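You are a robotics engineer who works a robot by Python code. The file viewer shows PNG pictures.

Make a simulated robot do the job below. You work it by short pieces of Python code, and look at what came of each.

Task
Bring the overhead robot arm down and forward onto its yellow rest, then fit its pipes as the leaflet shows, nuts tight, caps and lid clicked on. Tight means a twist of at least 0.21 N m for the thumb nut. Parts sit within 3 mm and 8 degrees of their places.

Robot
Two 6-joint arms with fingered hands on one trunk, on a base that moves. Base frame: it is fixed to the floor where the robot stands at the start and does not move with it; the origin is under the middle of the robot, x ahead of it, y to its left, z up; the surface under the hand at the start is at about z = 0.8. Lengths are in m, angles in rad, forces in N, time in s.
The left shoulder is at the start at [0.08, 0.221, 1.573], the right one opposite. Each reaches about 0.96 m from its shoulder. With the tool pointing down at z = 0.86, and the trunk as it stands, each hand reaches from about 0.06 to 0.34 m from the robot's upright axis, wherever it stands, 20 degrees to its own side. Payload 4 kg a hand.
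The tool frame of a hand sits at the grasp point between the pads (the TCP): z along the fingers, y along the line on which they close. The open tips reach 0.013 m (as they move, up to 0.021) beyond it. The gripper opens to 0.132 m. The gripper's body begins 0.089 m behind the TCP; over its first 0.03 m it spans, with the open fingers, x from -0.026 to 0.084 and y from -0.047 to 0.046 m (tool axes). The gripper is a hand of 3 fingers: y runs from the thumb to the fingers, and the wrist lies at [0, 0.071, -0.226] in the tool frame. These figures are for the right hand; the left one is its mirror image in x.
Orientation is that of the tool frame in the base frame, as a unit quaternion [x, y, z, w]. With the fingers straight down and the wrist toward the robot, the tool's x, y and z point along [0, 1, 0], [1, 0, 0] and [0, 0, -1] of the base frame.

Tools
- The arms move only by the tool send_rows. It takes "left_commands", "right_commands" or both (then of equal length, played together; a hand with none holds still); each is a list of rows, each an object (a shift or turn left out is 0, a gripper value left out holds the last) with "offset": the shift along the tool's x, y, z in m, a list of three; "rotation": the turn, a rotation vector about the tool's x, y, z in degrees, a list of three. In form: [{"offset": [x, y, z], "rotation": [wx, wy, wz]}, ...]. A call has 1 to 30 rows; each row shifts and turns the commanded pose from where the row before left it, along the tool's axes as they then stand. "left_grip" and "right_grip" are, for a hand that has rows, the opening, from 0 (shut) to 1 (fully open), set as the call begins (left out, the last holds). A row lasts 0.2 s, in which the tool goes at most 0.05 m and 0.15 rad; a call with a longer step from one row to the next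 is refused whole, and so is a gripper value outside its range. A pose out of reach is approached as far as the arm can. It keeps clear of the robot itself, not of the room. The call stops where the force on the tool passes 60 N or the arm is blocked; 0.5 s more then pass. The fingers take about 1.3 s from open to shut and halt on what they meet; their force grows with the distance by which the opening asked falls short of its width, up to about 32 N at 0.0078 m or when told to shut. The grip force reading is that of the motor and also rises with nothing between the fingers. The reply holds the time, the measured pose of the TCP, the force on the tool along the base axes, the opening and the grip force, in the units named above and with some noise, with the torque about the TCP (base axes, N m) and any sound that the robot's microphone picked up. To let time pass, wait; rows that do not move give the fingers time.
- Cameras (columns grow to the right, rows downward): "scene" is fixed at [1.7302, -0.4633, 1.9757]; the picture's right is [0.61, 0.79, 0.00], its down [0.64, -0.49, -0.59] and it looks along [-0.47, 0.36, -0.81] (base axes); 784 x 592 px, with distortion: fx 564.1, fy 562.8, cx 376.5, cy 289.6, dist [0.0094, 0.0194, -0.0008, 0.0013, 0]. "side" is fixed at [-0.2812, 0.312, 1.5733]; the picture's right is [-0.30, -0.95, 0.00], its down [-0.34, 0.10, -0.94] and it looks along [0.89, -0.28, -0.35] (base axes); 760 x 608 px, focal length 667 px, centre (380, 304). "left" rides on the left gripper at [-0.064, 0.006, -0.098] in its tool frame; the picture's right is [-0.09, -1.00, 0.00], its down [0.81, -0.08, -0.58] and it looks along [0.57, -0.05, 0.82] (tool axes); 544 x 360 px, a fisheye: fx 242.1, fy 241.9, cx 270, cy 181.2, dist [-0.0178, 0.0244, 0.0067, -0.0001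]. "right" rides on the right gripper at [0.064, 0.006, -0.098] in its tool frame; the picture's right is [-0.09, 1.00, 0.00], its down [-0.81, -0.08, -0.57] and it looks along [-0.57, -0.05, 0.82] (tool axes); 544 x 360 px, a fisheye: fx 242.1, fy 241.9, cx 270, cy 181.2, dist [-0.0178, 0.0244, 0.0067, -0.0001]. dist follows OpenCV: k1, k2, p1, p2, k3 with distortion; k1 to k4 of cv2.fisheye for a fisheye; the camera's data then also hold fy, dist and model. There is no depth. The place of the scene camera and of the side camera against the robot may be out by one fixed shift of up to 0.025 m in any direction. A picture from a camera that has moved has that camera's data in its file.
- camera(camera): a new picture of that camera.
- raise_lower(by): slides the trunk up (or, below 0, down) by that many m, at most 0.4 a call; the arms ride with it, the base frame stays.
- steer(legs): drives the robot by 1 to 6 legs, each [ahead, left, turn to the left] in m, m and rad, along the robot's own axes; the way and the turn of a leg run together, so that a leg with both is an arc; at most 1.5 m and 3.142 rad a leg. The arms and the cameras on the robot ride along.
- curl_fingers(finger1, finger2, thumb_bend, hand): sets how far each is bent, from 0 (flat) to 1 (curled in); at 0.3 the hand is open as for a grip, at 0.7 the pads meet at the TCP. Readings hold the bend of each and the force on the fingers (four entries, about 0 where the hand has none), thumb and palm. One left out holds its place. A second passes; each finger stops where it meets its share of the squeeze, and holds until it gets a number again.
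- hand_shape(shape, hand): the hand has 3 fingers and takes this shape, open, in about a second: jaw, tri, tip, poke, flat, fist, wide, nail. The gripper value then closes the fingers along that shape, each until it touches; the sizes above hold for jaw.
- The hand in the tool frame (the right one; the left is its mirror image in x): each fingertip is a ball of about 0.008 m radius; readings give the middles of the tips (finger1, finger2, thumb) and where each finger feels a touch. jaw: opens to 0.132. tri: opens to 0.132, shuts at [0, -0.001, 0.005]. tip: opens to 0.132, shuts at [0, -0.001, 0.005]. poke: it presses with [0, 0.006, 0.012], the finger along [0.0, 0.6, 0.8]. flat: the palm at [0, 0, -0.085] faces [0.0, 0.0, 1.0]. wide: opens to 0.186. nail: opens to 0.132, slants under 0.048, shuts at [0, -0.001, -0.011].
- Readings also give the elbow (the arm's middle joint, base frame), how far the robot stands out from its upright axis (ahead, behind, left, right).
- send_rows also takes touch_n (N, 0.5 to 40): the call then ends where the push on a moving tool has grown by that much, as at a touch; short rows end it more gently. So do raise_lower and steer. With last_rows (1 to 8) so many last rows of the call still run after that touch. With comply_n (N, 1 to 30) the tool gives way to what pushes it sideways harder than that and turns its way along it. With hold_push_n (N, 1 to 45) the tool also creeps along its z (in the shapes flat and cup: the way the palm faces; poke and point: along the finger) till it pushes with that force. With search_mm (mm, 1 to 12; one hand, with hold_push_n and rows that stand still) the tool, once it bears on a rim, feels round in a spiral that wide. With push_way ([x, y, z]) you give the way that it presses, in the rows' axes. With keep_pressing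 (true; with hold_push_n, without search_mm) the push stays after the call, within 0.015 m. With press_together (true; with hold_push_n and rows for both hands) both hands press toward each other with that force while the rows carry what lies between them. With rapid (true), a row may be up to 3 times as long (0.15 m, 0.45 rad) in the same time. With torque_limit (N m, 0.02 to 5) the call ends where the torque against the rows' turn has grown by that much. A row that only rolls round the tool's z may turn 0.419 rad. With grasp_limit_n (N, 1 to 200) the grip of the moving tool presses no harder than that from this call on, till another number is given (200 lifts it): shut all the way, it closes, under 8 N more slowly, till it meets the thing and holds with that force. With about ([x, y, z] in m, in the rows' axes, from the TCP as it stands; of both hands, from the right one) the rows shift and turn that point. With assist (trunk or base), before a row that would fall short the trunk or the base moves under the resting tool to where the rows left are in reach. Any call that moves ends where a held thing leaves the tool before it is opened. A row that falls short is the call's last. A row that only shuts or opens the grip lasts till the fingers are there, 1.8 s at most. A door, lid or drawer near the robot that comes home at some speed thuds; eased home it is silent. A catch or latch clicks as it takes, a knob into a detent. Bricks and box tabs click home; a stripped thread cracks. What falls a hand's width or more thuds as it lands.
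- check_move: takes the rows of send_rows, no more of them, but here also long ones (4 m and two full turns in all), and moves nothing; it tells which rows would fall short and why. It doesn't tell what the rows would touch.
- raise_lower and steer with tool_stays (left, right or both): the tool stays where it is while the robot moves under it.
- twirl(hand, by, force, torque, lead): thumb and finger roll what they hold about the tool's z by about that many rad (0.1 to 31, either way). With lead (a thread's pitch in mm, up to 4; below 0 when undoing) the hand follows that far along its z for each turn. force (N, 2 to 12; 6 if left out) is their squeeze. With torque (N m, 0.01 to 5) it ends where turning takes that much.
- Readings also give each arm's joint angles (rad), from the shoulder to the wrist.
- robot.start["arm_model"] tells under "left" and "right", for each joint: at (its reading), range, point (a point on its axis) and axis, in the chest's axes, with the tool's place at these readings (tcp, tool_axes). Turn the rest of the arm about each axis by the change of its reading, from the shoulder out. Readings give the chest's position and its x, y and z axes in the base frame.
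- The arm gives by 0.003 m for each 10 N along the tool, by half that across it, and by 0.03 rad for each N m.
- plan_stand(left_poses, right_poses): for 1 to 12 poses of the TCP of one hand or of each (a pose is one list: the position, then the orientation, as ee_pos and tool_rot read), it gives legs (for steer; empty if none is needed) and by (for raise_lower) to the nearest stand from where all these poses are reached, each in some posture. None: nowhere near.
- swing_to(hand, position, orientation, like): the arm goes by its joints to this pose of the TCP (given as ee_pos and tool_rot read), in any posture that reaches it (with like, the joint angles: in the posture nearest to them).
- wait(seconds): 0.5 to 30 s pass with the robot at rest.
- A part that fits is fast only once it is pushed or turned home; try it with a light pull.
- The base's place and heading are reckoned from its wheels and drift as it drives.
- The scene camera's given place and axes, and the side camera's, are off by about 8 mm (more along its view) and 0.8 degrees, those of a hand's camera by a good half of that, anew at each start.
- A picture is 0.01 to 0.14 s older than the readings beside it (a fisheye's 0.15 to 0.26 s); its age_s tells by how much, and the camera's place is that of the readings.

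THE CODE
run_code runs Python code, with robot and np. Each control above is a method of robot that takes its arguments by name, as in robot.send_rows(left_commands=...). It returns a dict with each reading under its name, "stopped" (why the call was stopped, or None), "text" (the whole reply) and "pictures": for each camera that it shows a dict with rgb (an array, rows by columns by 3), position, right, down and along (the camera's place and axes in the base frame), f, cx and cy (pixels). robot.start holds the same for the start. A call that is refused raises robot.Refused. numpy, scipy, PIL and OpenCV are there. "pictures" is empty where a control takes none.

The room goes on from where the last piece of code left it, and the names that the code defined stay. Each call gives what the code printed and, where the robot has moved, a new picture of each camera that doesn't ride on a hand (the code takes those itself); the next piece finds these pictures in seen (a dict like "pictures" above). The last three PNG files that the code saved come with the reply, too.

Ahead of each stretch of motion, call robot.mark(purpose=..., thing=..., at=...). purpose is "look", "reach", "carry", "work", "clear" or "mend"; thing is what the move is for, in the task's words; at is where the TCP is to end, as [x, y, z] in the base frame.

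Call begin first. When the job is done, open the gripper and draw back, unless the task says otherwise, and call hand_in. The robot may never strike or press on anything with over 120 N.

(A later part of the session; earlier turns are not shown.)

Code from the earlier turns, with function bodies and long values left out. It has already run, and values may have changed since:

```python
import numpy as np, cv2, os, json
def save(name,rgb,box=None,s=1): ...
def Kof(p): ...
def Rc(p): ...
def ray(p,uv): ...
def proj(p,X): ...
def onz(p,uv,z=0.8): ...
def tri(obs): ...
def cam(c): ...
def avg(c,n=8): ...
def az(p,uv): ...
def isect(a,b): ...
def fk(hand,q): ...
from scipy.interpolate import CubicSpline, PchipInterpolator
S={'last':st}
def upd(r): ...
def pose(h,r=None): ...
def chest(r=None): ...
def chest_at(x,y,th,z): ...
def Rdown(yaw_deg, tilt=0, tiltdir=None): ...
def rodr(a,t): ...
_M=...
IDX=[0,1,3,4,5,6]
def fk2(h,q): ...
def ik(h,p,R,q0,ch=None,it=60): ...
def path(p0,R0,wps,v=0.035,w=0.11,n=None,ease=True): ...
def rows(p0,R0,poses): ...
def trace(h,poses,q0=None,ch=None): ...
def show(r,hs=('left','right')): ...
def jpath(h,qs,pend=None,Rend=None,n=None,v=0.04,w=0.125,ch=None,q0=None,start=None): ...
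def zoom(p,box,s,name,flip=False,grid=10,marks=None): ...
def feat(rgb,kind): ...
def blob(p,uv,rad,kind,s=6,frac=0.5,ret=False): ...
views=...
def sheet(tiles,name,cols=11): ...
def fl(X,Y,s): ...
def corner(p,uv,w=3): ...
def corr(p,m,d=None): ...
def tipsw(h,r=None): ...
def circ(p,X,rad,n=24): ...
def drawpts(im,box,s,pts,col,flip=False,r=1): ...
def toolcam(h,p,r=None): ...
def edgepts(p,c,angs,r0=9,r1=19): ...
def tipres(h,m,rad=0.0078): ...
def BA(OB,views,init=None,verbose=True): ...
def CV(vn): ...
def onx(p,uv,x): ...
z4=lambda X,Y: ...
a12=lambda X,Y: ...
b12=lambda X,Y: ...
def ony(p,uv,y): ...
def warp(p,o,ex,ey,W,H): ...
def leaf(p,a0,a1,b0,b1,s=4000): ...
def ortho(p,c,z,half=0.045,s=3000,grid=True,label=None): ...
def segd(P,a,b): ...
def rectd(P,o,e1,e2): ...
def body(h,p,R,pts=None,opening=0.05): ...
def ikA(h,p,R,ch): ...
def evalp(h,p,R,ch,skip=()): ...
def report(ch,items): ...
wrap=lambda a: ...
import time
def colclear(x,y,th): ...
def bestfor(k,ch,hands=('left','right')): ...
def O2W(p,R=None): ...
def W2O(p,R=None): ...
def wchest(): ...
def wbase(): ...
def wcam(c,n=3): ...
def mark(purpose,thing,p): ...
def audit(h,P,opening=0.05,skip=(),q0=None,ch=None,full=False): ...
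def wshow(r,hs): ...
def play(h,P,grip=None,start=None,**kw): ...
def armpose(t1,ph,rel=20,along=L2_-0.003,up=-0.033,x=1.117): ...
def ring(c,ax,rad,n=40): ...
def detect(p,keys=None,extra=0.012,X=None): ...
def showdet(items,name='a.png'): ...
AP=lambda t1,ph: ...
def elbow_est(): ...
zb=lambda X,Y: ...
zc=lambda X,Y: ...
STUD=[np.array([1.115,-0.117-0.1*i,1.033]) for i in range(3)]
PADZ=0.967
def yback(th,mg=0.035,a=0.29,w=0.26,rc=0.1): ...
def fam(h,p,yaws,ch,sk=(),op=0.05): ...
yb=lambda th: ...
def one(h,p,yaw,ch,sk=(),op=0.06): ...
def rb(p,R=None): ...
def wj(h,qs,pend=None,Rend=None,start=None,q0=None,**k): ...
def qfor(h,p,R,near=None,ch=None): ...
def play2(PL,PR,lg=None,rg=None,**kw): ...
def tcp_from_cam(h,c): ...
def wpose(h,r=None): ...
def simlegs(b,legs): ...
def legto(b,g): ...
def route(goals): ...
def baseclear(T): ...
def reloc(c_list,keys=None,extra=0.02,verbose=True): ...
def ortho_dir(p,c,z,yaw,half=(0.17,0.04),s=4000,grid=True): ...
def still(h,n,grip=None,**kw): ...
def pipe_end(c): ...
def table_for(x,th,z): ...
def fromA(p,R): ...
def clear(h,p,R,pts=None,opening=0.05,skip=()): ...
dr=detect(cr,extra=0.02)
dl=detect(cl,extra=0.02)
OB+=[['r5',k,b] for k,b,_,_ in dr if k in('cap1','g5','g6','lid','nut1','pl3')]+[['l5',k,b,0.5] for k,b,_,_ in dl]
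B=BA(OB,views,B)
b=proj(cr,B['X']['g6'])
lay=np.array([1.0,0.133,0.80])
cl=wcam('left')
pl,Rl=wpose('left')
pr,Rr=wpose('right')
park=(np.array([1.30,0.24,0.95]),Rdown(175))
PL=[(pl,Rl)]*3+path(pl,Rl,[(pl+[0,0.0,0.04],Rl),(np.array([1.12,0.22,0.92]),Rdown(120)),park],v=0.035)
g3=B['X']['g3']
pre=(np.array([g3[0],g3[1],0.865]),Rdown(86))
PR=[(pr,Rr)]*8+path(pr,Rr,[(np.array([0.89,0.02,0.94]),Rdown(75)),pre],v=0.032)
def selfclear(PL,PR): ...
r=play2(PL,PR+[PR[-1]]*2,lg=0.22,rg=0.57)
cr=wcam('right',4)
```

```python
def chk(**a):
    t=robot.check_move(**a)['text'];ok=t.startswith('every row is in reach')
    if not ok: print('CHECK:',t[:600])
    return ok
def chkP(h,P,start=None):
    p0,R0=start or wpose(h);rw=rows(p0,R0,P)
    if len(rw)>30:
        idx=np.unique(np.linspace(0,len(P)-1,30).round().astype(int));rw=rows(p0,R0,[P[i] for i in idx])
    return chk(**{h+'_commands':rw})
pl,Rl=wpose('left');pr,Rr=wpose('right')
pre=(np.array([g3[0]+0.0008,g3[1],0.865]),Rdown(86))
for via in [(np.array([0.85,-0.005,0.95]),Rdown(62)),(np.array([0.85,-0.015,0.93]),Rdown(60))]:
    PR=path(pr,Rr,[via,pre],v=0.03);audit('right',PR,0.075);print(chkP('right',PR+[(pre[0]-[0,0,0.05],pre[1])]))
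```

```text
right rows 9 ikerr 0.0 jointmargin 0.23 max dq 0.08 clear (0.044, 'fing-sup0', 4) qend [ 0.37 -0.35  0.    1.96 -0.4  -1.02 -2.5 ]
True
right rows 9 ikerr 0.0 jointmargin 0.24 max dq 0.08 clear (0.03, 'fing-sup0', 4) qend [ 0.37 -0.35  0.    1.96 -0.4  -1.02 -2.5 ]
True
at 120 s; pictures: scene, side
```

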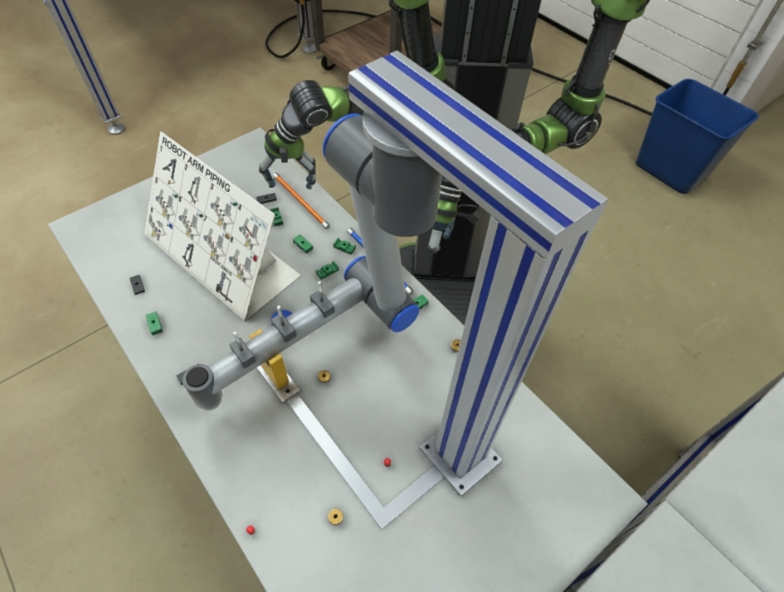

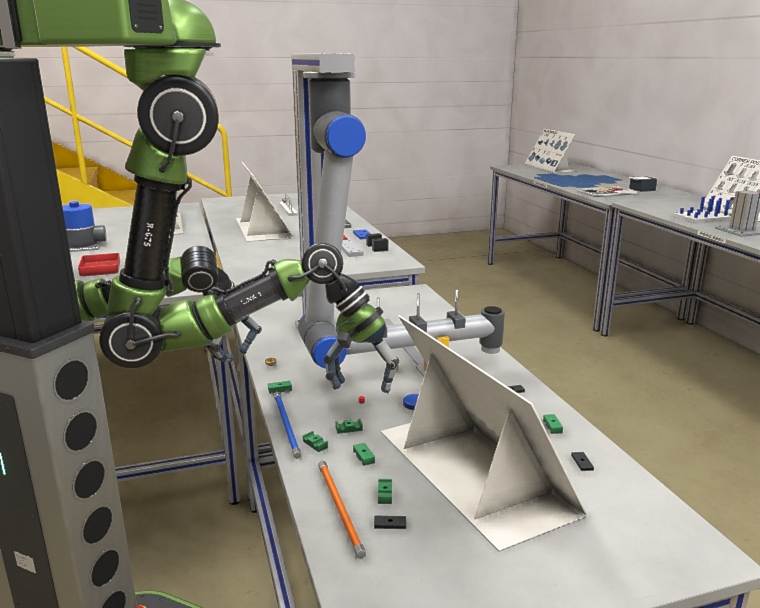

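```python
cprev=wcam('right',4)
PR=path(pr,Rr,[(np.array([0.85,-0.003,0.95]),Rdown(62)),pre],v=0.03);PL=path(pl,Rl,[park],n=len(PR))
assert chk(left_commands=rows(pl,Rl,PL),right_commands=rows(pr,Rr,PR))
r=play2(PL,PR+[PR[-1]]*2)
cr=wcam('right',4);save('r.png',cr['rgb'][::-1,::-1],None,2)
def hole(c,X,rad=0.0075):
    uv=proj(c,X);rr=c['f']*rad/np.linalg.norm(X-c['position'])+2
    return blob(c,uv,rr,'dark',frac=0.5)
Xh=np.array([g3[0]+0.001,g3[1],0.816]);print(tri([(cprev,hole(cprev,Xh)),(cr,hole(cr,Xh))]))
for z in (0.814,0.815,0.816): print(onz(cr,hole(cr,Xh),z))
save('a.png',ortho_dir(cr,g3,0.815,86,(0.04,0.03),10000))
```

```text
CHECK: right hand would fall short: row 1 (row 1: the arm would meet the robot's body; short by 0.012 m and 0.017 rad; another posture of the arm reaches the last pose; with assist the robot looks for a place from which the rows are in reach)
left fingertips at the last pose, as now bent (base frame): [[1.263, 0.261, 0.958], [1.261, 0.237, 0.959], [1.309, 0.246, 0.96]]
right fingertips at the last pose, as now bent (base frame): [[0.927, 0.05, 0.86], [0.951, 0.049, 0.86], [0.934, -0.042, 0.861]]
Traceback (most recent call last):
  File "code62", line 4, in <module>
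    assert chk(left_commands=rows(pl,Rl,PL),right_commands=rows(pr,Rr,PR))
           ~~~^^^^^^^^^^^^^^^^^^^^^^^^^^^^^^^^^^^^^^^^^^^^^^^^^^^^^^^^^^^^
AssertionError
at 120 s; pictures: scene, side
```

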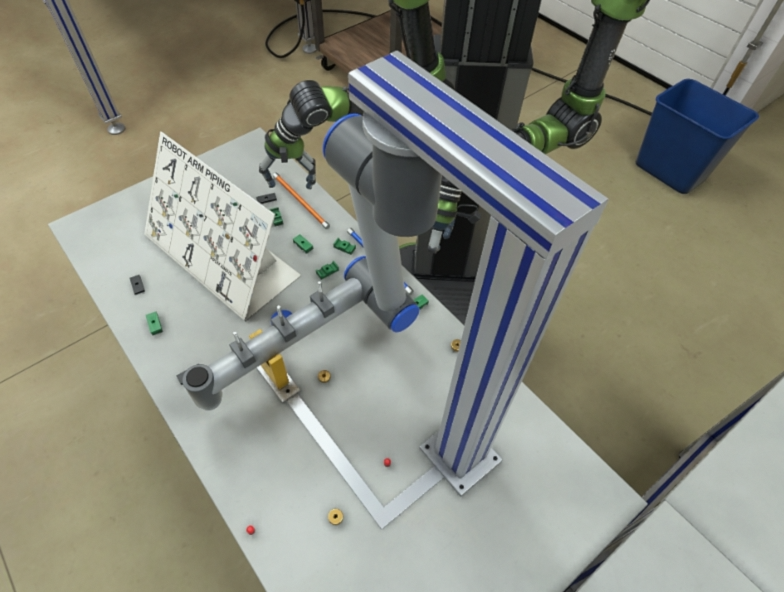

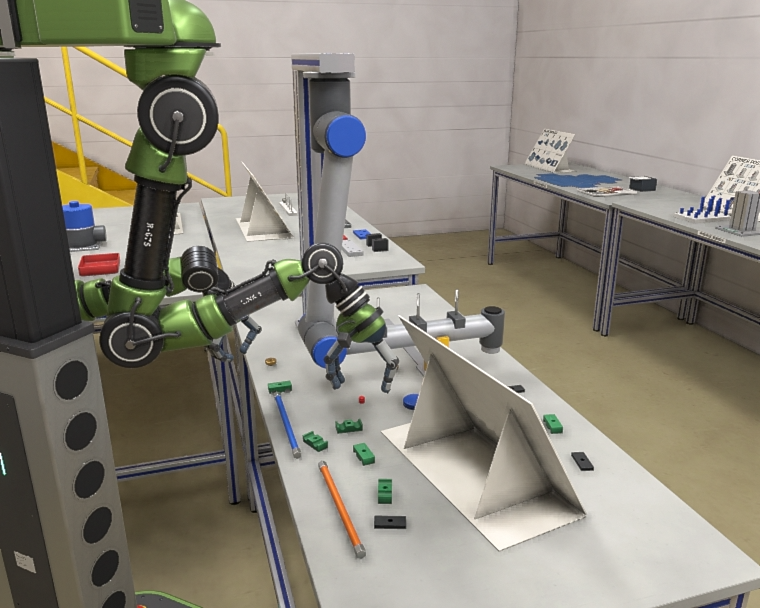

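```python
PR=path(pr,Rr,[(np.array([0.80,0.003,0.985]),Rdown(56)),(np.array([0.865,-0.008,0.945]),Rdown(64)),pre],v=0.03);PL=path(pl,Rl,[park],n=len(PR))
audit('right',PR,0.075)
assert chk(left_commands=rows(pl,Rl,PL),right_commands=rows(pr,Rr,PR))
r=play2(PL,PR+[PR[-1]]*2)
cr=wcam('right',4);save('r.png',cr['rgb'][::-1,::-1],None,2)
def hole(c,X,rad=0.0075):
    uv=proj(c,X);rr=c['f']*rad/np.linalg.norm(X-c['position'])+2
    return blob(c,uv,rr,'dark',frac=0.5)
Xh=np.array([g3[0]+0.001,g3[1],0.816]);print(tri([(cprev,hole(cprev,Xh)),(cr,hole(cr,Xh))]))
for z in (0.814,0.815,0.816): print(onz(cr,hole(cr,Xh),z))
save('a.png',ortho_dir(cr,g3,0.815,86,(0.04,0.03),10000))
```

```text
right rows 9 ikerr 0.0 jointmargin 0.23 max dq 0.09 clear (0.043, 'fing-sup0', 4) qend [ 0.37 -0.35  0.    1.96 -0.4  -1.02 -2.5 ]
t 122.0 stopped: None base [ 0.9316  0.5124 -0.7354] chest z 1.4799
left p [1.299  0.2414 0.9484] z [ 0.001  0.001 -1.   ] yaw 174.9 F [-0.1, 0.7, 0.1] M [-0.01, -0.01, 0.05] w 0.029 g 0.1 ff [0.1, 0.0, 0.0, 0.1, 0.0, 0.0] q [-0.599, 0.028, 0.0, 1.854, -0.654, -1.609, -2.018]
right p [0.9477 0.0023 0.8645] z [ 0.001 -0.005 -1.   ] yaw 86.5 F [0.7, 0.4, -0.6] M [-0.01, -0.03, -0.02] w 0.0743 g 0.2 ff [0.0, 0.0, 0.0, 0.1, 0.1, 0.1] q [0.375, -0.363, 0.0, 1.972, -0.389, -1.011, -2.51]
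   left_mean force : [0.54, 0.19, 0.15]
   right_mean force : [0.49, 0.01, -0.23]
(array([0.9449, 0.0041, 0.8169]), [0.0003, 0.0003])
[0.946  0.0037 0.814 ]
[0.9456 0.0037 0.815 ]
[0.9452 0.0038 0.816 ]
at 122 s; pictures: scene, side, r.png, a.png
```

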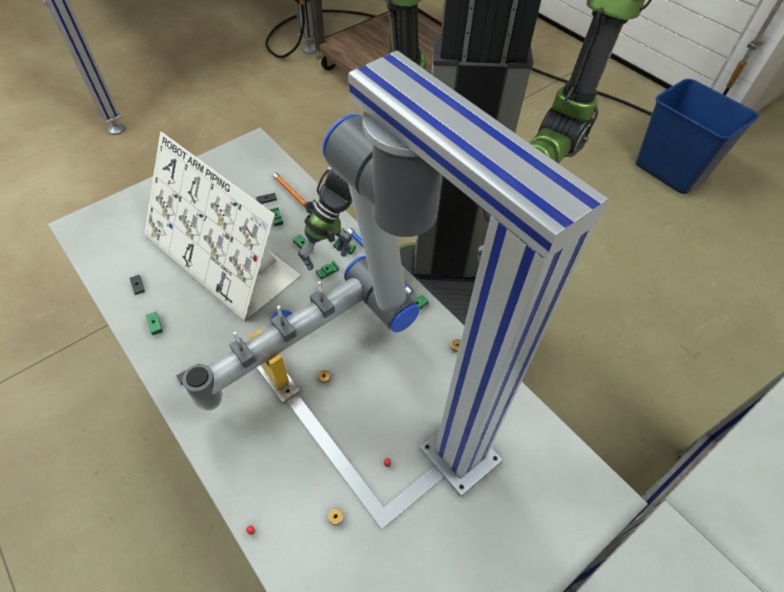

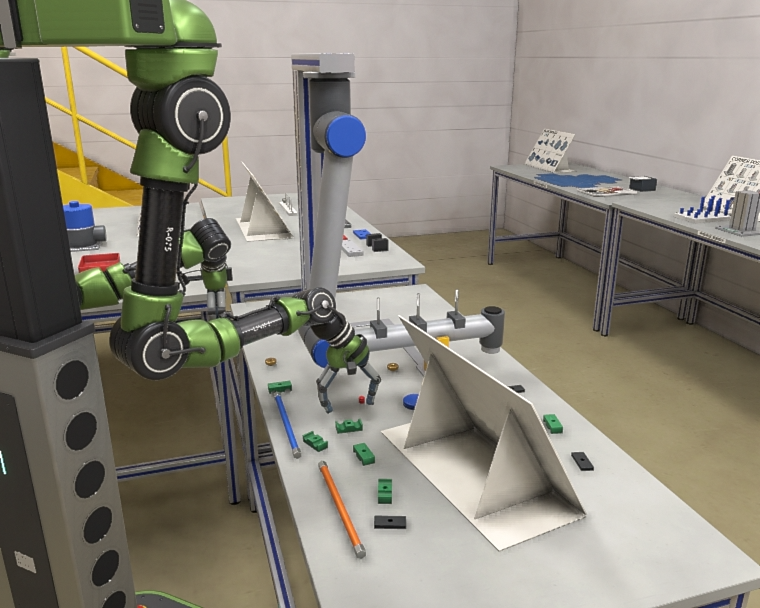

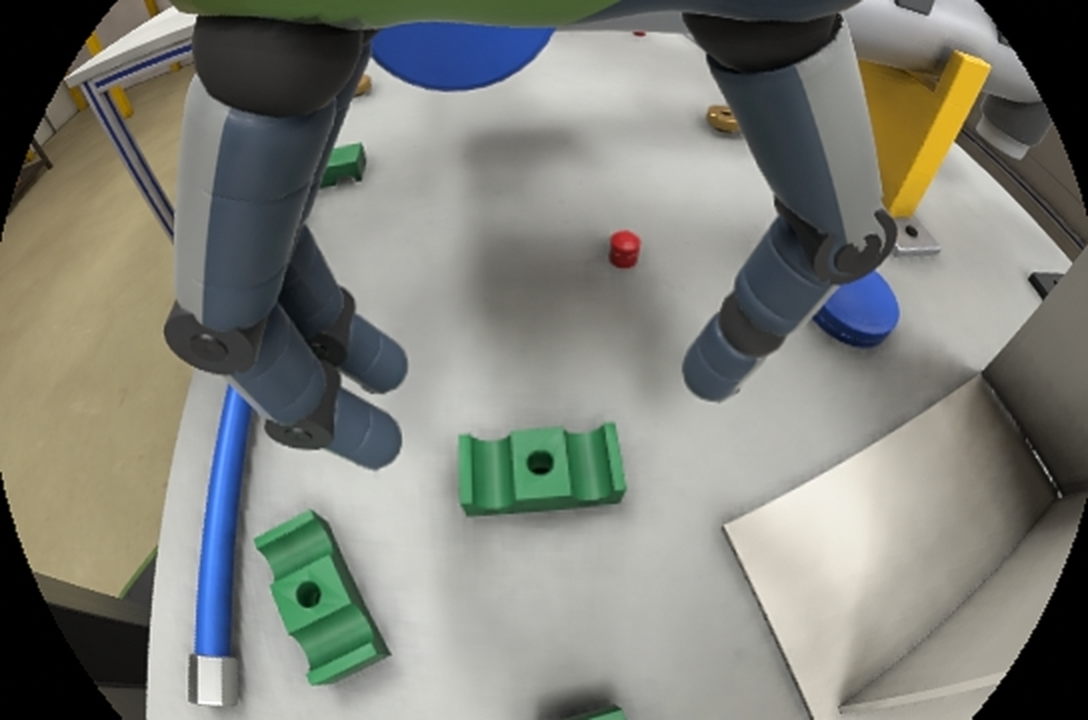

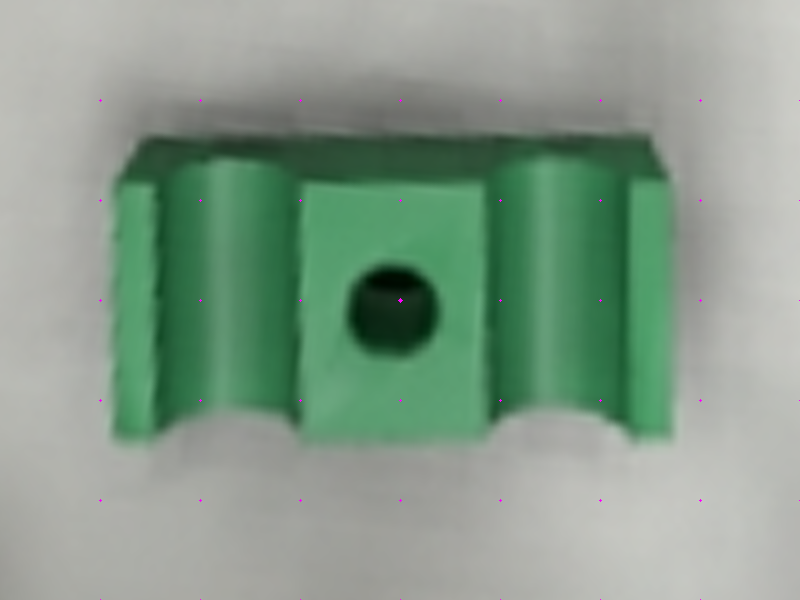

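```python
def go(h,wps,grip=None,v=0.035,w=0.11,hold=0,check=True,op=0.06,skip=(),ease=True,**kw):
    p0,R0=wpose(h);P=path(p0,R0,wps,v=v,w=w,ease=ease);P=P+[P[-1]]*hold
    if check:
        audit(h,P,op,skip);assert chkP(h,P,(p0,R0))
    return play(h,P,grip,start=(p0,R0),**kw)
tg=np.array([0.9452,0.0038,0.8158]);Rg=Rdown(86.2)
mark('reach','lower clamp half',tg)
r=go('right',[(tg+[0,0,0.018],Rg),(tg,Rg)],v=0.018,hold=1)
r=still('right',1,grip=0,grasp_limit_n=10)
cr=wcam('right',4);save('r.png',cr['rgb'][::-1,::-1],None,2)
p,R=wpose('right');hh=onz(cr,hole(cr,np.r_[tg[:2],0.816]),0.816);print(hh,'in tool',R.T@(hh-p))
save('a.png',ortho_dir(cr,p,0.816,86.2,(0.045,0.03),10000))
```

```text
right rows 6 ikerr 0.0 jointmargin 0.51 max dq 0.04 clear (0.067, 'hand-elbow', 2) qend [ 0.37 -0.33  0.    1.8  -0.43 -0.89 -2.44]
t 123.4 stopped: None base [ 0.9316  0.5124 -0.7354] chest z 1.4799
right p [0.9455 0.0048 0.8163] z [ 0.002  0.002 -1.   ] yaw 86.1 F [-0.3, 0.0, 0.3] M [-0.01, 0.01, 0.01] w 0.0743 g 0.1 ff [0.0, 0.1, 0.0, 0.1, 0.0, 0.0] q [0.38, -0.346, 0.0, 1.819, -0.424, -0.888, -2.445]
t 125.1 stopped: None base [ 0.9316  0.5124 -0.7354] chest z 1.4799
right p [0.9455 0.0046 0.8163] z [ 0.001  0.001 -1.   ] yaw 86.2 F [0.0, -0.1, 0.8] M [-0.01, 0.01, -0.01] w 0.0522 g 10.3 ff [4.5, 5.1, 0.0, 0.0, 9.5, 0.0] q [0.38, -0.346, 0.0, 1.819, -0.424, -0.888, -2.445]
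   left_mean force : [0.03, 0.05, -0.01]
   right_mean force : [0.19, 0.09, -0.01]
   right_touch : [[0.0118, 0.0273, 0.005], [-0.0111, 0.0276, 0.0054], [-0.0001, -0.0275, 0.004]]
  tips [[0.0121, 0.0342, 0.0046], [-0.0128, 0.0338, 0.0049], [-0.0003, -0.034, 0.0038]]
[0.945  0.0048 0.816 ] in tool [0.0005 0.0002 0.0003]
at 125 s; pictures: scene, side, r.png, a.png
```

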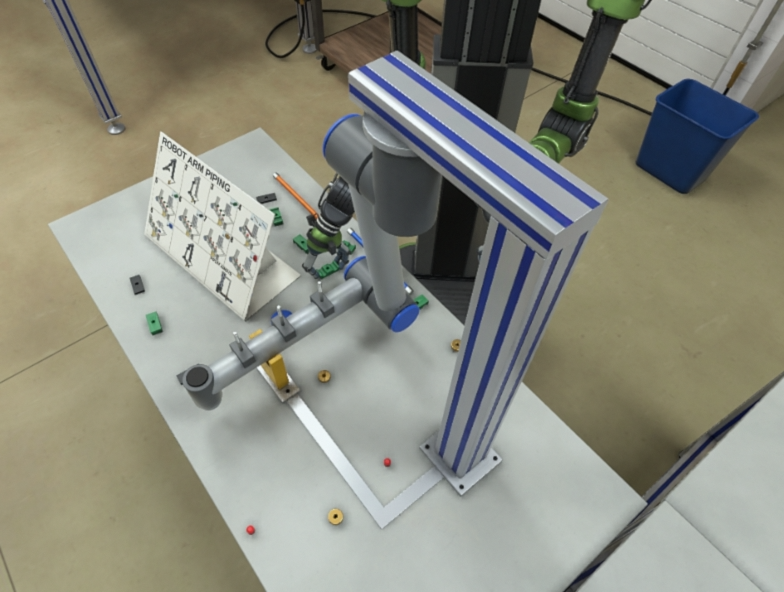

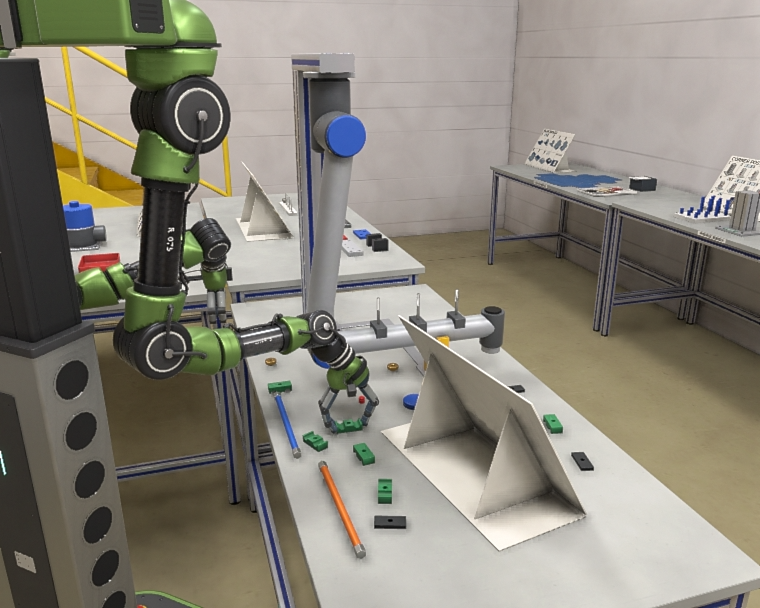

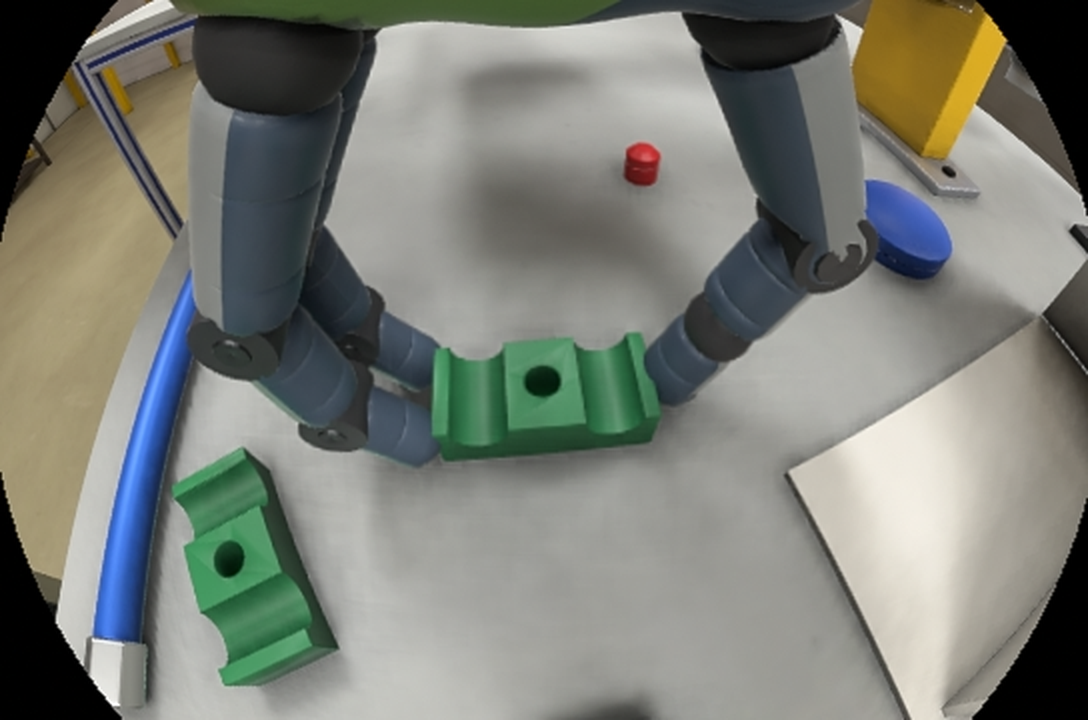

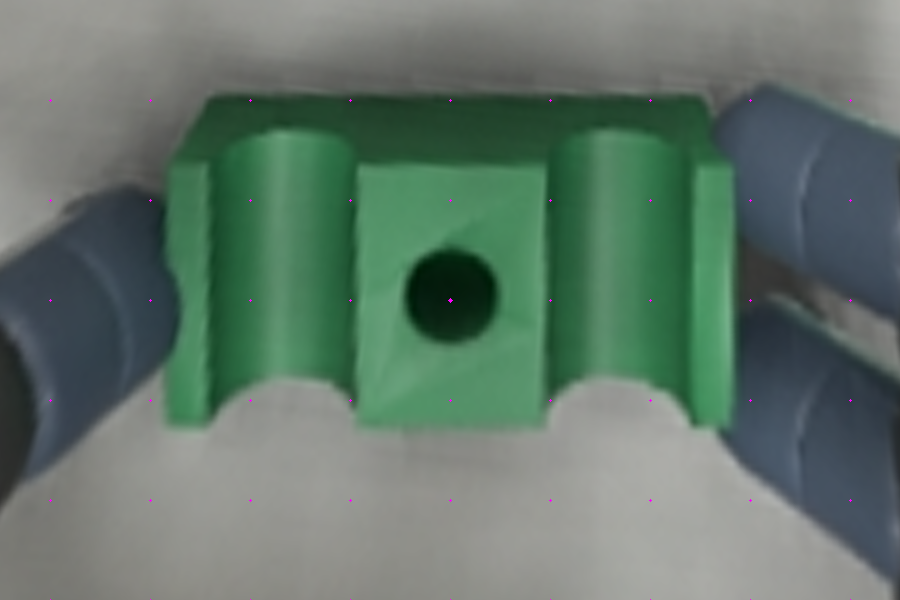

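```python
S['hole_px']=hole(cr,np.r_[tg[:2],0.816]);S['hole_t']=R.T@(hh-p);print(S['hole_px'])
p0,R0=wpose('right');AZ=-66
W=[(p0+[0,0,0.035],Rdown(84)),(np.array([0.975,-0.01,0.94]),Rdown(55,4,AZ)),(np.array([1.0,-0.045,1.02]),Rdown(25,14,AZ))]
P1=path(p0,R0,W,v=0.03,w=0.13)
W2=[(np.array([1.03,-0.11,1.075]),Rdown(-15,30,AZ)),(np.array([1.06,-0.2,1.095]),Rdown(-65,40,AZ)),(np.array([1.09,-0.27,1.10]),Rdown(-120,28,AZ)),(np.array([1.115,-0.317,1.085]),Rdown(180))]
P2=path(*P1[-1],W2,v=0.03,w=0.146)
print(len(P1),len(P2));audit('right',P1+P2,0.056,full=True);print(chkP('right',P1+P2))
```

```text
[272.259  168.6814]
11 28
0 [0.946 0.005 0.832] [ 0.37 -0.34  0.    1.85 -0.43 -0.94 -2.44] 0.0 (0.067, 'hand-elbow')
1 [0.946 0.004 0.859] [ 0.35 -0.34  0.    1.94 -0.45 -1.04 -2.39] 0.0 (0.072, 'hand-elbow')
2 [0.951 0.002 0.883] [ 0.31 -0.33  0.    1.99 -0.52 -1.16 -2.26] 0.0 (0.075, 'fing-elbow')
3 [ 0.96  -0.001  0.904] [ 0.27 -0.3   0.    2.03 -0.58 -1.29 -2.14] 0.0 (0.059, 'fing-elbow')
4 [ 0.969 -0.006  0.925] [ 0.23 -0.26  0.    2.06 -0.63 -1.43 -2.03] 0.0 (0.045, 'fing-elbow')
5 [ 0.977 -0.011  0.945] [ 0.21 -0.22  0.    2.08 -0.68 -1.55 -1.94] 0.0 (0.04, 'fing-elbow')
6 [ 0.983 -0.018  0.965] [ 0.19 -0.19  0.    2.11 -0.71 -1.64 -1.85] 0.0 (0.04, 'fing-elbow')
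7 [ 0.989 -0.025  0.983] [ 0.18 -0.15  0.    2.12 -0.73 -1.73 -1.77] 0.0 (0.044, 'fing-elbow')
8 [ 0.994 -0.034  1.001] [ 0.18 -0.11  0.    2.13 -0.76 -1.82 -1.69] 0.0 (0.036, 'fing-leaf')
9 [ 0.998 -0.041  1.014] [ 0.18 -0.07  0.    2.14 -0.78 -1.88 -1.63] 0.0 (0.03, 'fing-leaf')
10 [ 1.    -0.045  1.02 ] [ 0.18 -0.06  0.    2.14 -0.79 -1.91 -1.6 ] 0.0001 (0.028, 'fing-leaf')
11 [ 1.003 -0.051  1.027] [ 0.19 -0.04  0.    2.14 -0.79 -1.94 -1.55] 0.0 (0.026, 'fing-leaf')
12 [ 1.009 -0.062  1.04 ] [ 0.2   0.    0.    2.14 -0.77 -2.   -1.45] 0.0 (0.025, 'fing-leaf')
13 [ 1.015 -0.074  1.052] [ 0.21  0.04  0.    2.13 -0.75 -2.01 -1.34] 0.0197 (0.026, 'fing-leaf')
14 [ 1.02  -0.087  1.062] [ 0.23  0.08  0.    2.12 -0.72 -2.01 -1.22] 0.0394 (0.03, 'fing-leaf')
15 [ 1.026 -0.1    1.07 ] [ 0.24  0.11  0.    2.11 -0.69 -2.01 -1.09] 0.0562 (0.034, 'fing-leaf')
16 [ 1.031 -0.113  1.076] [ 0.25  0.15  0.    2.09 -0.64 -2.01 -0.95] 0.0707 (0.039, 'fing-leaf')
17 [ 1.036 -0.127  1.081] [ 0.28  0.19  0.    2.06 -0.55 -2.01 -0.81] 0.0875 (0.045, 'fing-leaf')
18 [ 1.041 -0.142  1.085] [ 0.31  0.22  0.    2.04 -0.46 -2.01 -0.67] 0.0996 (0.053, 'fing-leaf')
19 [ 1.046 -0.157  1.088] [ 0.34  0.26  0.    2.   -0.35 -2.01 -0.52] 0.1061 (0.062, 'wrist-sh')
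20 [ 1.05  -0.172  1.091] [ 0.37  0.29  0.    1.97 -0.24 -2.01 -0.35] 0.1061 (0.067, 'wrist-sh')
21 [ 1.055 -0.186  1.093] [ 0.39  0.31  0.    1.93 -0.13 -2.01 -0.19] 0.0994 (0.074, 'wrist-sh')
22 [ 1.06  -0.199  1.095] [ 0.41  0.33  0.    1.9  -0.02 -2.01 -0.03] 0.0864 (0.074, 'fing-s2')
23 [ 1.064 -0.211  1.096] [ 0.43  0.38  0.    1.84  0.08 -2.01  0.13] 0.0891 (0.064, 'fing-s2')
24 [ 1.069 -0.222  1.097] [ 0.45  0.42  0.    1.78  0.18 -2.01  0.29] 0.0869 (0.056, 'fing-s2')
25 [ 1.073 -0.233  1.098] [ 0.46  0.46  0.    1.71  0.28 -2.01  0.44] 0.0784 (0.049, 'fing-s2')
26 [ 1.078 -0.244  1.099] [ 0.48  0.5   0.    1.65  0.37 -2.01  0.59] 0.0649 (0.044, 'fing-s2')
27 [ 1.082 -0.253  1.099] [ 0.49  0.53  0.    1.59  0.46 -2.01  0.73] 0.0474 (0.043, 'fing-s2')
28 [ 1.086 -0.262  1.1  ] [ 0.51  0.56  0.    1.53  0.54 -2.01  0.86] 0.0271 (0.045, 'fing-s2')
29 [ 1.09 -0.27  1.1 ] [ 0.52  0.58  0.    1.49  0.61 -2.01  0.99] 0.005 (0.049, 'fing-s2')
30 [ 1.094 -0.277  1.1  ] [ 0.52  0.62  0.    1.43  0.63 -1.97  1.12] 0.0 (0.055, 'fing-s2')
31 [ 1.097 -0.284  1.099] [ 0.51  0.65  0.    1.37  0.65 -1.92  1.26] 0.0 (0.061, 'fing-s2')
32 [ 1.1   -0.291  1.098] [ 0.51  0.69  0.    1.31  0.65 -1.87  1.38] 0.0 (0.064, 'fing-s3')
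33 [ 1.104 -0.297  1.096] [ 0.51  0.72  0.    1.24  0.66 -1.81  1.5 ] 0.0 (0.059, 'fing-s3')
34 [ 1.107 -0.303  1.094] [ 0.51  0.76  0.    1.17  0.66 -1.75  1.62] 0.0 (0.056, 'fing-s3')
35 [ 1.11  -0.308  1.091] [ 0.51  0.79  0.    1.1   0.66 -1.69  1.74] 0.0 (0.053, 'fing-s3')
36 [ 1.112 -0.313  1.088] [ 0.51  0.82  0.    1.03  0.66 -1.63  1.85] 0.0 (0.051, 'fing-s3')
37 [ 1.114 -0.316  1.086] [ 0.51  0.85  0.    0.98  0.66 -1.58  1.93] 0.0 (0.05, 'fing-s3')
38 [ 1.115 -0.317  1.085] [ 0.51  0.86  0.    0.96  0.65 -1.56  1.97] 0.0001 (0.05, 'fing-s3')
right rows 39 ikerr 0.1061 jointmargin 0.0 max dq 0.16 clear (0.025, 'fing-leaf', 12) qend [ 0.51  0.86  0.    0.96  0.65 -1.56  1.97]
CHECK: right hand would fall short: row 11, 12, 13, 14, 15, 16, 17, 18, 19, 20, 21, 22, 23, 24, 25, 26, 27, 28, 29, 30 (row 11: joint 5 at its end (1 is at the shoulder); short by 0.014 m and 0.105 rad; another posture of the arm reaches the last pose; with assist the robot looks for a place from which the rows are in reach)
right fingertips at the last pose, as now bent (base frame): [[1.074, -0.326, 1.08], [1.074, -0.302, 1.08], [1.142, -0.313, 1.082]]
False
at 125 s; pictures: scene, side
```

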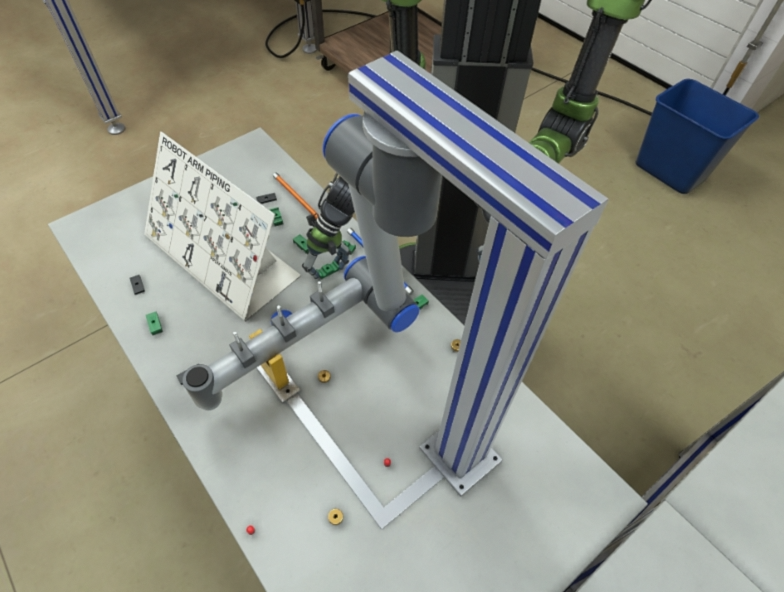

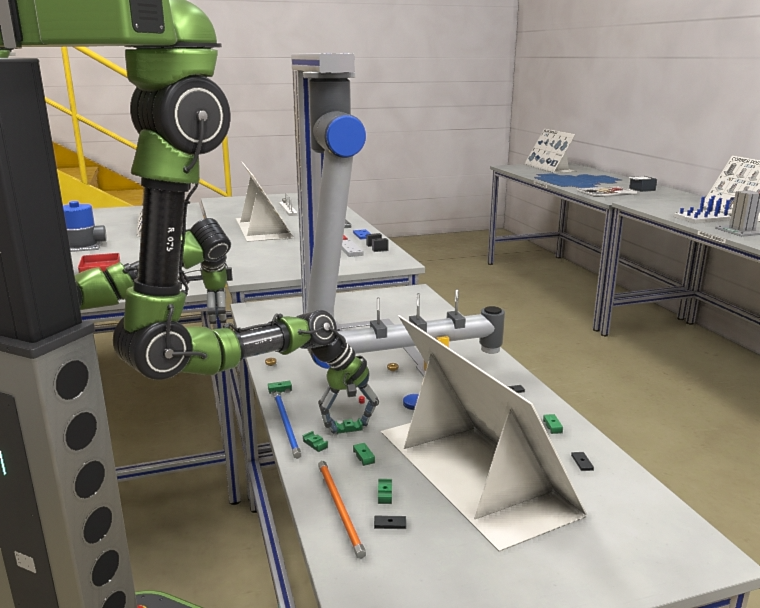

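```python
def coldist(h,q):
    e=fk2(h,q)[2][3];return np.hypot(max(e[0]+0.07,0),max(abs(e[1])-0.135,0))
print('col at block',coldist('right',np.array([0.909,-0.401,0,2.374,-0.335,-1.356,-2.656])),coldist('right',np.array([0.38,-0.346,0,1.82,-.42,-.89,-2.44])),coldist('right',np.array([1.077,-0.358,0,2.37,-.42,-.89,-2.44])))
COLMIN=coldist('right',np.array([0.909,-0.401,0,2.374,-0.335,-1.356,-2.656]))+0.006
def optvia(h,q0,q1,vias,op=0.056,want=0.045,it=250,skip=(),ch=None,seed=0,zmin=None):
    ch=ch or wchest();cp,cR=ch;rg=_M[h][5];rng=np.random.default_rng(seed)
    def cost(V):
        Q=np.array([q0]+list(V)+[q1]);d=np.abs(np.diff(Q,axis=0)).max(1)+1e-3;T=np.r_[0,np.cumsum(d)]
        qs=PchipInterpolator(T,Q)(np.linspace(0,T[-1],22)[1:-1]);c=0;Pp=[];mc=9
        for q in qs:
            p,R,pts,_=fk2(h,q);p=cR@p+cp;R=cR@R;cl_=clear(h,p,R,pts@cR.T+cp,op,skip)[0];mc=min(mc,cl_)
            c+=3000*max(want-cl_,0)**2+30*max(0.12-np.minimum(q-rg[:,0],rg[:,1]-q)[IDX].min(),0)**2+3000*max(COLMIN-coldist(h,q),0)**2+0.02*(1+R[2,2]);Pp.append(p)
            if zmin: c+=3000*max(zmin-p[2],0)**2
        Pp=np.array(Pp);return c+1.5*np.linalg.norm(np.diff(Pp,axis=0),axis=1).sum()+0.15*np.linalg.norm(np.diff(Q,axis=0),axis=1).sum()+20*(np.diff(Pp,2,axis=0)**2).sum(),mc
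    V=np.array(vias,float);best,mc=cost(V);sg=0.12
    for i in range(it):
        N=V+rng.normal(size=V.shape)*sg*(rng.random(V.shape)<0.35);N[:,2]=0;c,m=cost(N)
        if c<best: V,best,mc=N,c,m;sg=min(sg*1.3,0.2)
        else: sg=max(sg*0.97,0.02)
    print('cost',round(best,3),'minclear',mc);return V
Pa=path(p0,R0,[(p0+[0,0,0.045],Rdown(84))],v=0.02,ease=False);qa=trace('right',Pa,None,wchest())[-1][0]
hov=(np.array([1.115,-0.317,1.085]),Rdown(180));qb=qfor('right',*hov,near=[0.5,0.86,0,0.96,0.65,-1.56,1.97])
t0=time.time()
V=optvia('right',qa,qb,[[0.2,-0.15,0,2.12,-0.7,-1.5,-1.7],[0.35,0.15,0,2.05,-0.2,-1.8,-0.2],[0.5,0.55,0,1.6,0.5,-1.8,1.0]],it=700);print(time.time()-t0,V.round(2))
Pb=wj('right',list(V)+[qb],*hov,start=Pa[-1],q0=qa,v=0.04,w=0.146)
P=Pa+Pb;audit('right',P,0.056,full=True);print(chkP('right',P))
```

```text
col at block 0.07709040029311681 0.0792979320660377 0.10016365682462249
cost 1.803 minclear 0.043
34.43219017982483 [[ 0.16 -0.19  0.    2.27 -0.72 -1.38 -1.81]
 [ 0.39  0.03  0.    2.02 -0.24 -1.58 -0.13]
 [ 0.53  0.32  0.    1.68  0.46 -1.32  0.71]]
0 [0.946 0.005 0.831] [ 0.37 -0.34  0.    1.85 -0.43 -0.94 -2.44] 0.0 (0.067, 'hand-elbow')
1 [0.946 0.005 0.846] [ 0.36 -0.34  0.    1.9  -0.42 -0.99 -2.45] 0.0 (0.069, 'hand-elbow')
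2 [0.946 0.005 0.861] [ 0.36 -0.35  0.    1.95 -0.42 -1.03 -2.45] 0.0 (0.072, 'hand-elbow')
3 [ 0.953 -0.004  0.877] [ 0.34 -0.33  0.    1.98 -0.45 -1.06 -2.4 ] 0.0 (0.072, 'hand-elbow')
4 [ 0.967 -0.02   0.91 ] [ 0.3  -0.31  0.    2.04 -0.51 -1.12 -2.32] 0.0 (0.058, 'hand-leaf')
5 [ 0.982 -0.034  0.944] [ 0.26 -0.29  0.    2.1  -0.57 -1.18 -2.23] 0.0 (0.048, 'fing-leaf')
6 [ 0.997 -0.045  0.979] [ 0.22 -0.26  0.    2.16 -0.63 -1.24 -2.13] 0.0 (0.04, 'fing-leaf')
7 [ 1.012 -0.054  1.014] [ 0.19 -0.24  0.    2.22 -0.68 -1.3  -2.02] 0.0 (0.044, 'fing-leaf')
8 [ 1.026 -0.062  1.042] [ 0.16 -0.21  0.    2.26 -0.72 -1.36 -1.89] 0.0 (0.053, 'fing-leaf')
9 [ 1.038 -0.071  1.056] [ 0.16 -0.19  0.    2.27 -0.72 -1.39 -1.77] 0.0 (0.061, 'fing-leaf')
10 [ 1.047 -0.08   1.065] [ 0.16 -0.17  0.    2.26 -0.72 -1.41 -1.64] 0.0 (0.06, 'fing-s1')
11 [ 1.055 -0.089  1.073] [ 0.17 -0.15  0.    2.26 -0.7  -1.44 -1.51] 0.0 (0.054, 'fing-s1')
12 [ 1.06  -0.099  1.078] [ 0.18 -0.13  0.    2.25 -0.68 -1.46 -1.38] 0.0 (0.052, 'fing-s1')
13 [ 1.063 -0.109  1.082] [ 0.2  -0.12  0.    2.23 -0.65 -1.48 -1.26] 0.0 (0.047, 'fing-s1')
14 [ 1.064 -0.119  1.084] [ 0.22 -0.11  0.    2.22 -0.62 -1.5  -1.13] 0.0 (0.045, 'fing-s1')
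15 [ 1.064 -0.13   1.086] [ 0.24 -0.09  0.    2.2  -0.59 -1.52 -1.  ] 0.0 (0.047, 'fing-s1')
16 [ 1.062 -0.141  1.086] [ 0.26 -0.08  0.    2.18 -0.55 -1.53 -0.88] 0.0 (0.052, 'fing-s1')
17 [ 1.059 -0.152  1.085] [ 0.28 -0.07  0.    2.16 -0.5  -1.55 -0.76] 0.0 (0.059, 'fing-s1')
18 [ 1.055 -0.164  1.084] [ 0.3  -0.05  0.    2.13 -0.46 -1.56 -0.63] 0.0 (0.059, 'fing-leaf')
19 [ 1.051 -0.175  1.083] [ 0.33 -0.04  0.    2.11 -0.41 -1.56 -0.51] 0.0 (0.058, 'fing-leaf')
20 [ 1.046 -0.187  1.082] [ 0.35 -0.02  0.    2.08 -0.36 -1.57 -0.39] 0.0 (0.055, 'hand-leaf')
21 [ 1.041 -0.199  1.081] [ 0.37 -0.    0.    2.05 -0.3  -1.57 -0.27] 0.0 (0.053, 'hand-leaf')
22 [ 1.037 -0.211  1.081] [ 0.39  0.02  0.    2.03 -0.25 -1.58 -0.15] 0.0 (0.053, 'hand-leaf')
23 [ 1.036 -0.224  1.082] [ 0.41  0.05  0.    2.   -0.18 -1.57 -0.03] 0.0 (0.057, 'hand-leaf')
24 [ 1.04  -0.238  1.086] [ 0.43  0.08  0.    1.97 -0.1  -1.54  0.07] 0.0 (0.066, 'hand-leaf')
25 [ 1.046 -0.252  1.09 ] [ 0.45  0.11  0.    1.93 -0.01 -1.51  0.16] 0.0 (0.064, 'fing-s2')
26 [ 1.052 -0.267  1.095] [ 0.47  0.14  0.    1.89  0.09 -1.47  0.25] 0.0 (0.05, 'fing-s2')
27 [ 1.058 -0.281  1.101] [ 0.48  0.17  0.    1.86  0.18 -1.43  0.34] 0.0 (0.041, 'fing-s2')
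28 [ 1.064 -0.295  1.107] [ 0.5   0.21  0.    1.81  0.27 -1.39  0.42] 0.0 (0.04, 'fing-s2')
29 [ 1.068 -0.309  1.111] [ 0.51  0.24  0.    1.77  0.35 -1.36  0.51] 0.0 (0.047, 'fing-s2')
30 [ 1.073 -0.323  1.113] [ 0.52  0.28  0.    1.72  0.42 -1.33  0.62] 0.0 (0.048, 'fing-s3')
31 [ 1.076 -0.335  1.11 ] [ 0.53  0.33  0.    1.66  0.47 -1.32  0.73] 0.0 (0.047, 'fing-s3')
32 [ 1.08  -0.344  1.104] [ 0.53  0.38  0.    1.6   0.5  -1.32  0.86] 0.0 (0.045, 'fing-s3')
33 [ 1.084 -0.352  1.098] [ 0.53  0.43  0.    1.54  0.53 -1.33  0.99] 0.0 (0.045, 'fing-s3')
34 [ 1.089 -0.358  1.092] [ 0.53  0.48  0.    1.47  0.56 -1.34  1.11] 0.0 (0.045, 'fing-s3')
35 [ 1.094 -0.36   1.086] [ 0.52  0.53  0.    1.4   0.58 -1.35  1.24] 0.0 (0.046, 'fing-s3')
36 [ 1.099 -0.361  1.082] [ 0.52  0.58  0.    1.33  0.6  -1.37  1.36] 0.0 (0.047, 'fing-s3')
37 [ 1.104 -0.358  1.078] [ 0.52  0.64  0.    1.26  0.62 -1.39  1.49] 0.0 (0.047, 'fing-s3')
38 [ 1.108 -0.352  1.076] [ 0.52  0.69  0.    1.19  0.64 -1.42  1.61] 0.0 (0.047, 'fing-s3')
39 [ 1.112 -0.343  1.076] [ 0.52  0.75  0.    1.11  0.65 -1.46  1.73] 0.0 (0.046, 'fing-s3')
40 [ 1.114 -0.332  1.079] [ 0.52  0.8   0.    1.04  0.65 -1.5   1.85] 0.0 (0.044, 'fing-s3')
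41 [ 1.115 -0.322  1.083] [ 0.51  0.84  0.    0.98  0.65 -1.54  1.93] 0.0 (0.047, 'fing-s3')
42 [ 1.115 -0.317  1.085] [ 0.51  0.86  0.    0.96  0.65 -1.56  1.97] 0.0 (0.05, 'fing-s3')
right rows 43 ikerr 0.0 jointmargin 0.3 max dq 0.13 clear (0.04, 'fing-leaf', 6) qend [ 0.51  0.86  0.    0.96  0.65 -1.56  1.97]
True
at 125 s; pictures: scene, side
```

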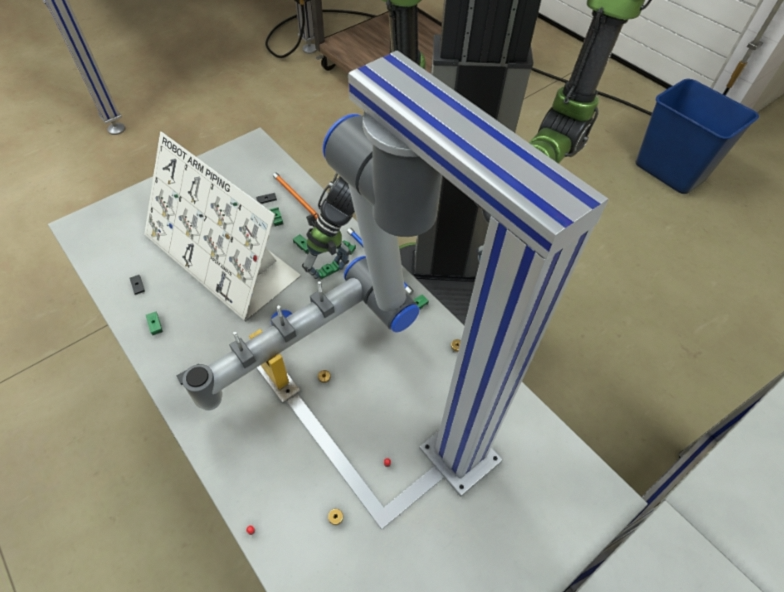

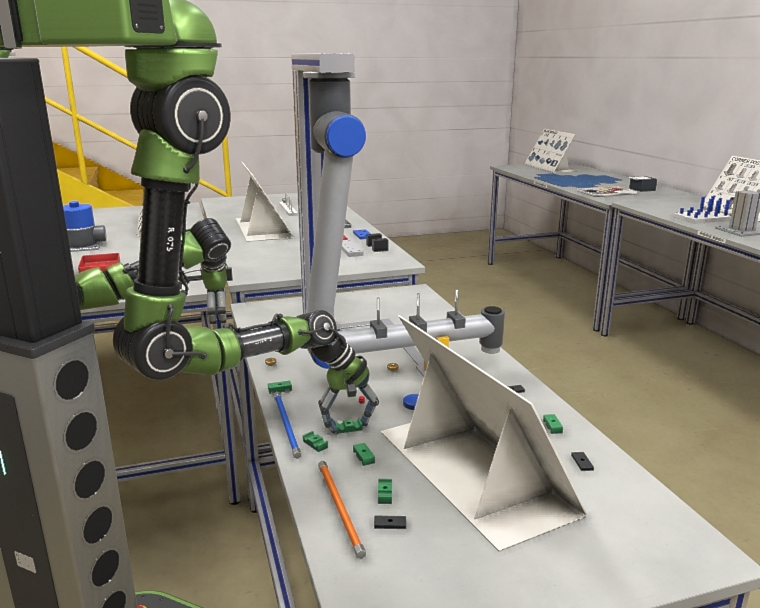

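```python
mark('carry','lower clamp half',[1.115,-0.317,0.982])
r=play('right',P[:14],start=(p0,R0))
c1=wcam('right');print(hole(c1,wpose('right')[0]),S['hole_px'])
if r['stopped'] is None and r['right_width']>0.05:
    r=play('right',P[14:]+[P[-1]],start=P[13])
r=upd(robot.wait(seconds=0.5))
cr=wcam('right',4);p,R=wpose('right');print(p,hole(cr,p))
save('r.png',cr['rgb'][::-1,::-1],None,2)
zoom(cr,(230,60,320,200),8,'a.png',flip=True,marks=proj(cr,[s for s in STUD]+[[s[0],s[1],PADZ] for s in STUD]))
```

```text
t 128.5 stopped: None base [ 0.9316  0.5124 -0.7354] chest z 1.4791
right p [ 1.0621 -0.1087  1.0807] z [ 0.462 -0.563 -0.685] yaw 30.2 F [-0.4, -0.2, -0.8] M [-0.04, 0.0, 0.01] w 0.0519 g 9.6 ff [4.4, 5.0, 0.0, 0.1, 9.5, 0.0] q [0.209, -0.136, 0.0, 2.255, -0.644, -1.477, -1.262]
   right_touch : [[0.0118, 0.0282, 0.0048], [-0.0112, 0.0272, 0.0047], [-0.0006, -0.0287, 0.004]]
[271.7322 169.1325] [272.259  168.6814]
t 135.4 stopped: None base [ 0.9316  0.5124 -0.7354] chest z 1.4802
right p [ 1.1148 -0.3159  1.0833] z [ 0.005 -0.001 -1.   ] yaw -180.0 F [0.2, 0.7, -0.2] M [0.0, 0.02, 0.01] w 0.0519 g 10.0 ff [4.4, 5.0, 0.0, 0.0, 9.4, 0.0] q [0.52, 0.829, 0.0, 1.021, 0.661, -1.585, 1.99]
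   right_touch : [[0.0126, 0.0283, 0.0041], [-0.0109, 0.0278, 0.0048], [-0.0005, -0.0284, 0.0046]]
[ 1.1149 -0.316   1.0833] [271.7556 168.4708]
at 136 s; pictures: scene, side, r.png, a.png
```

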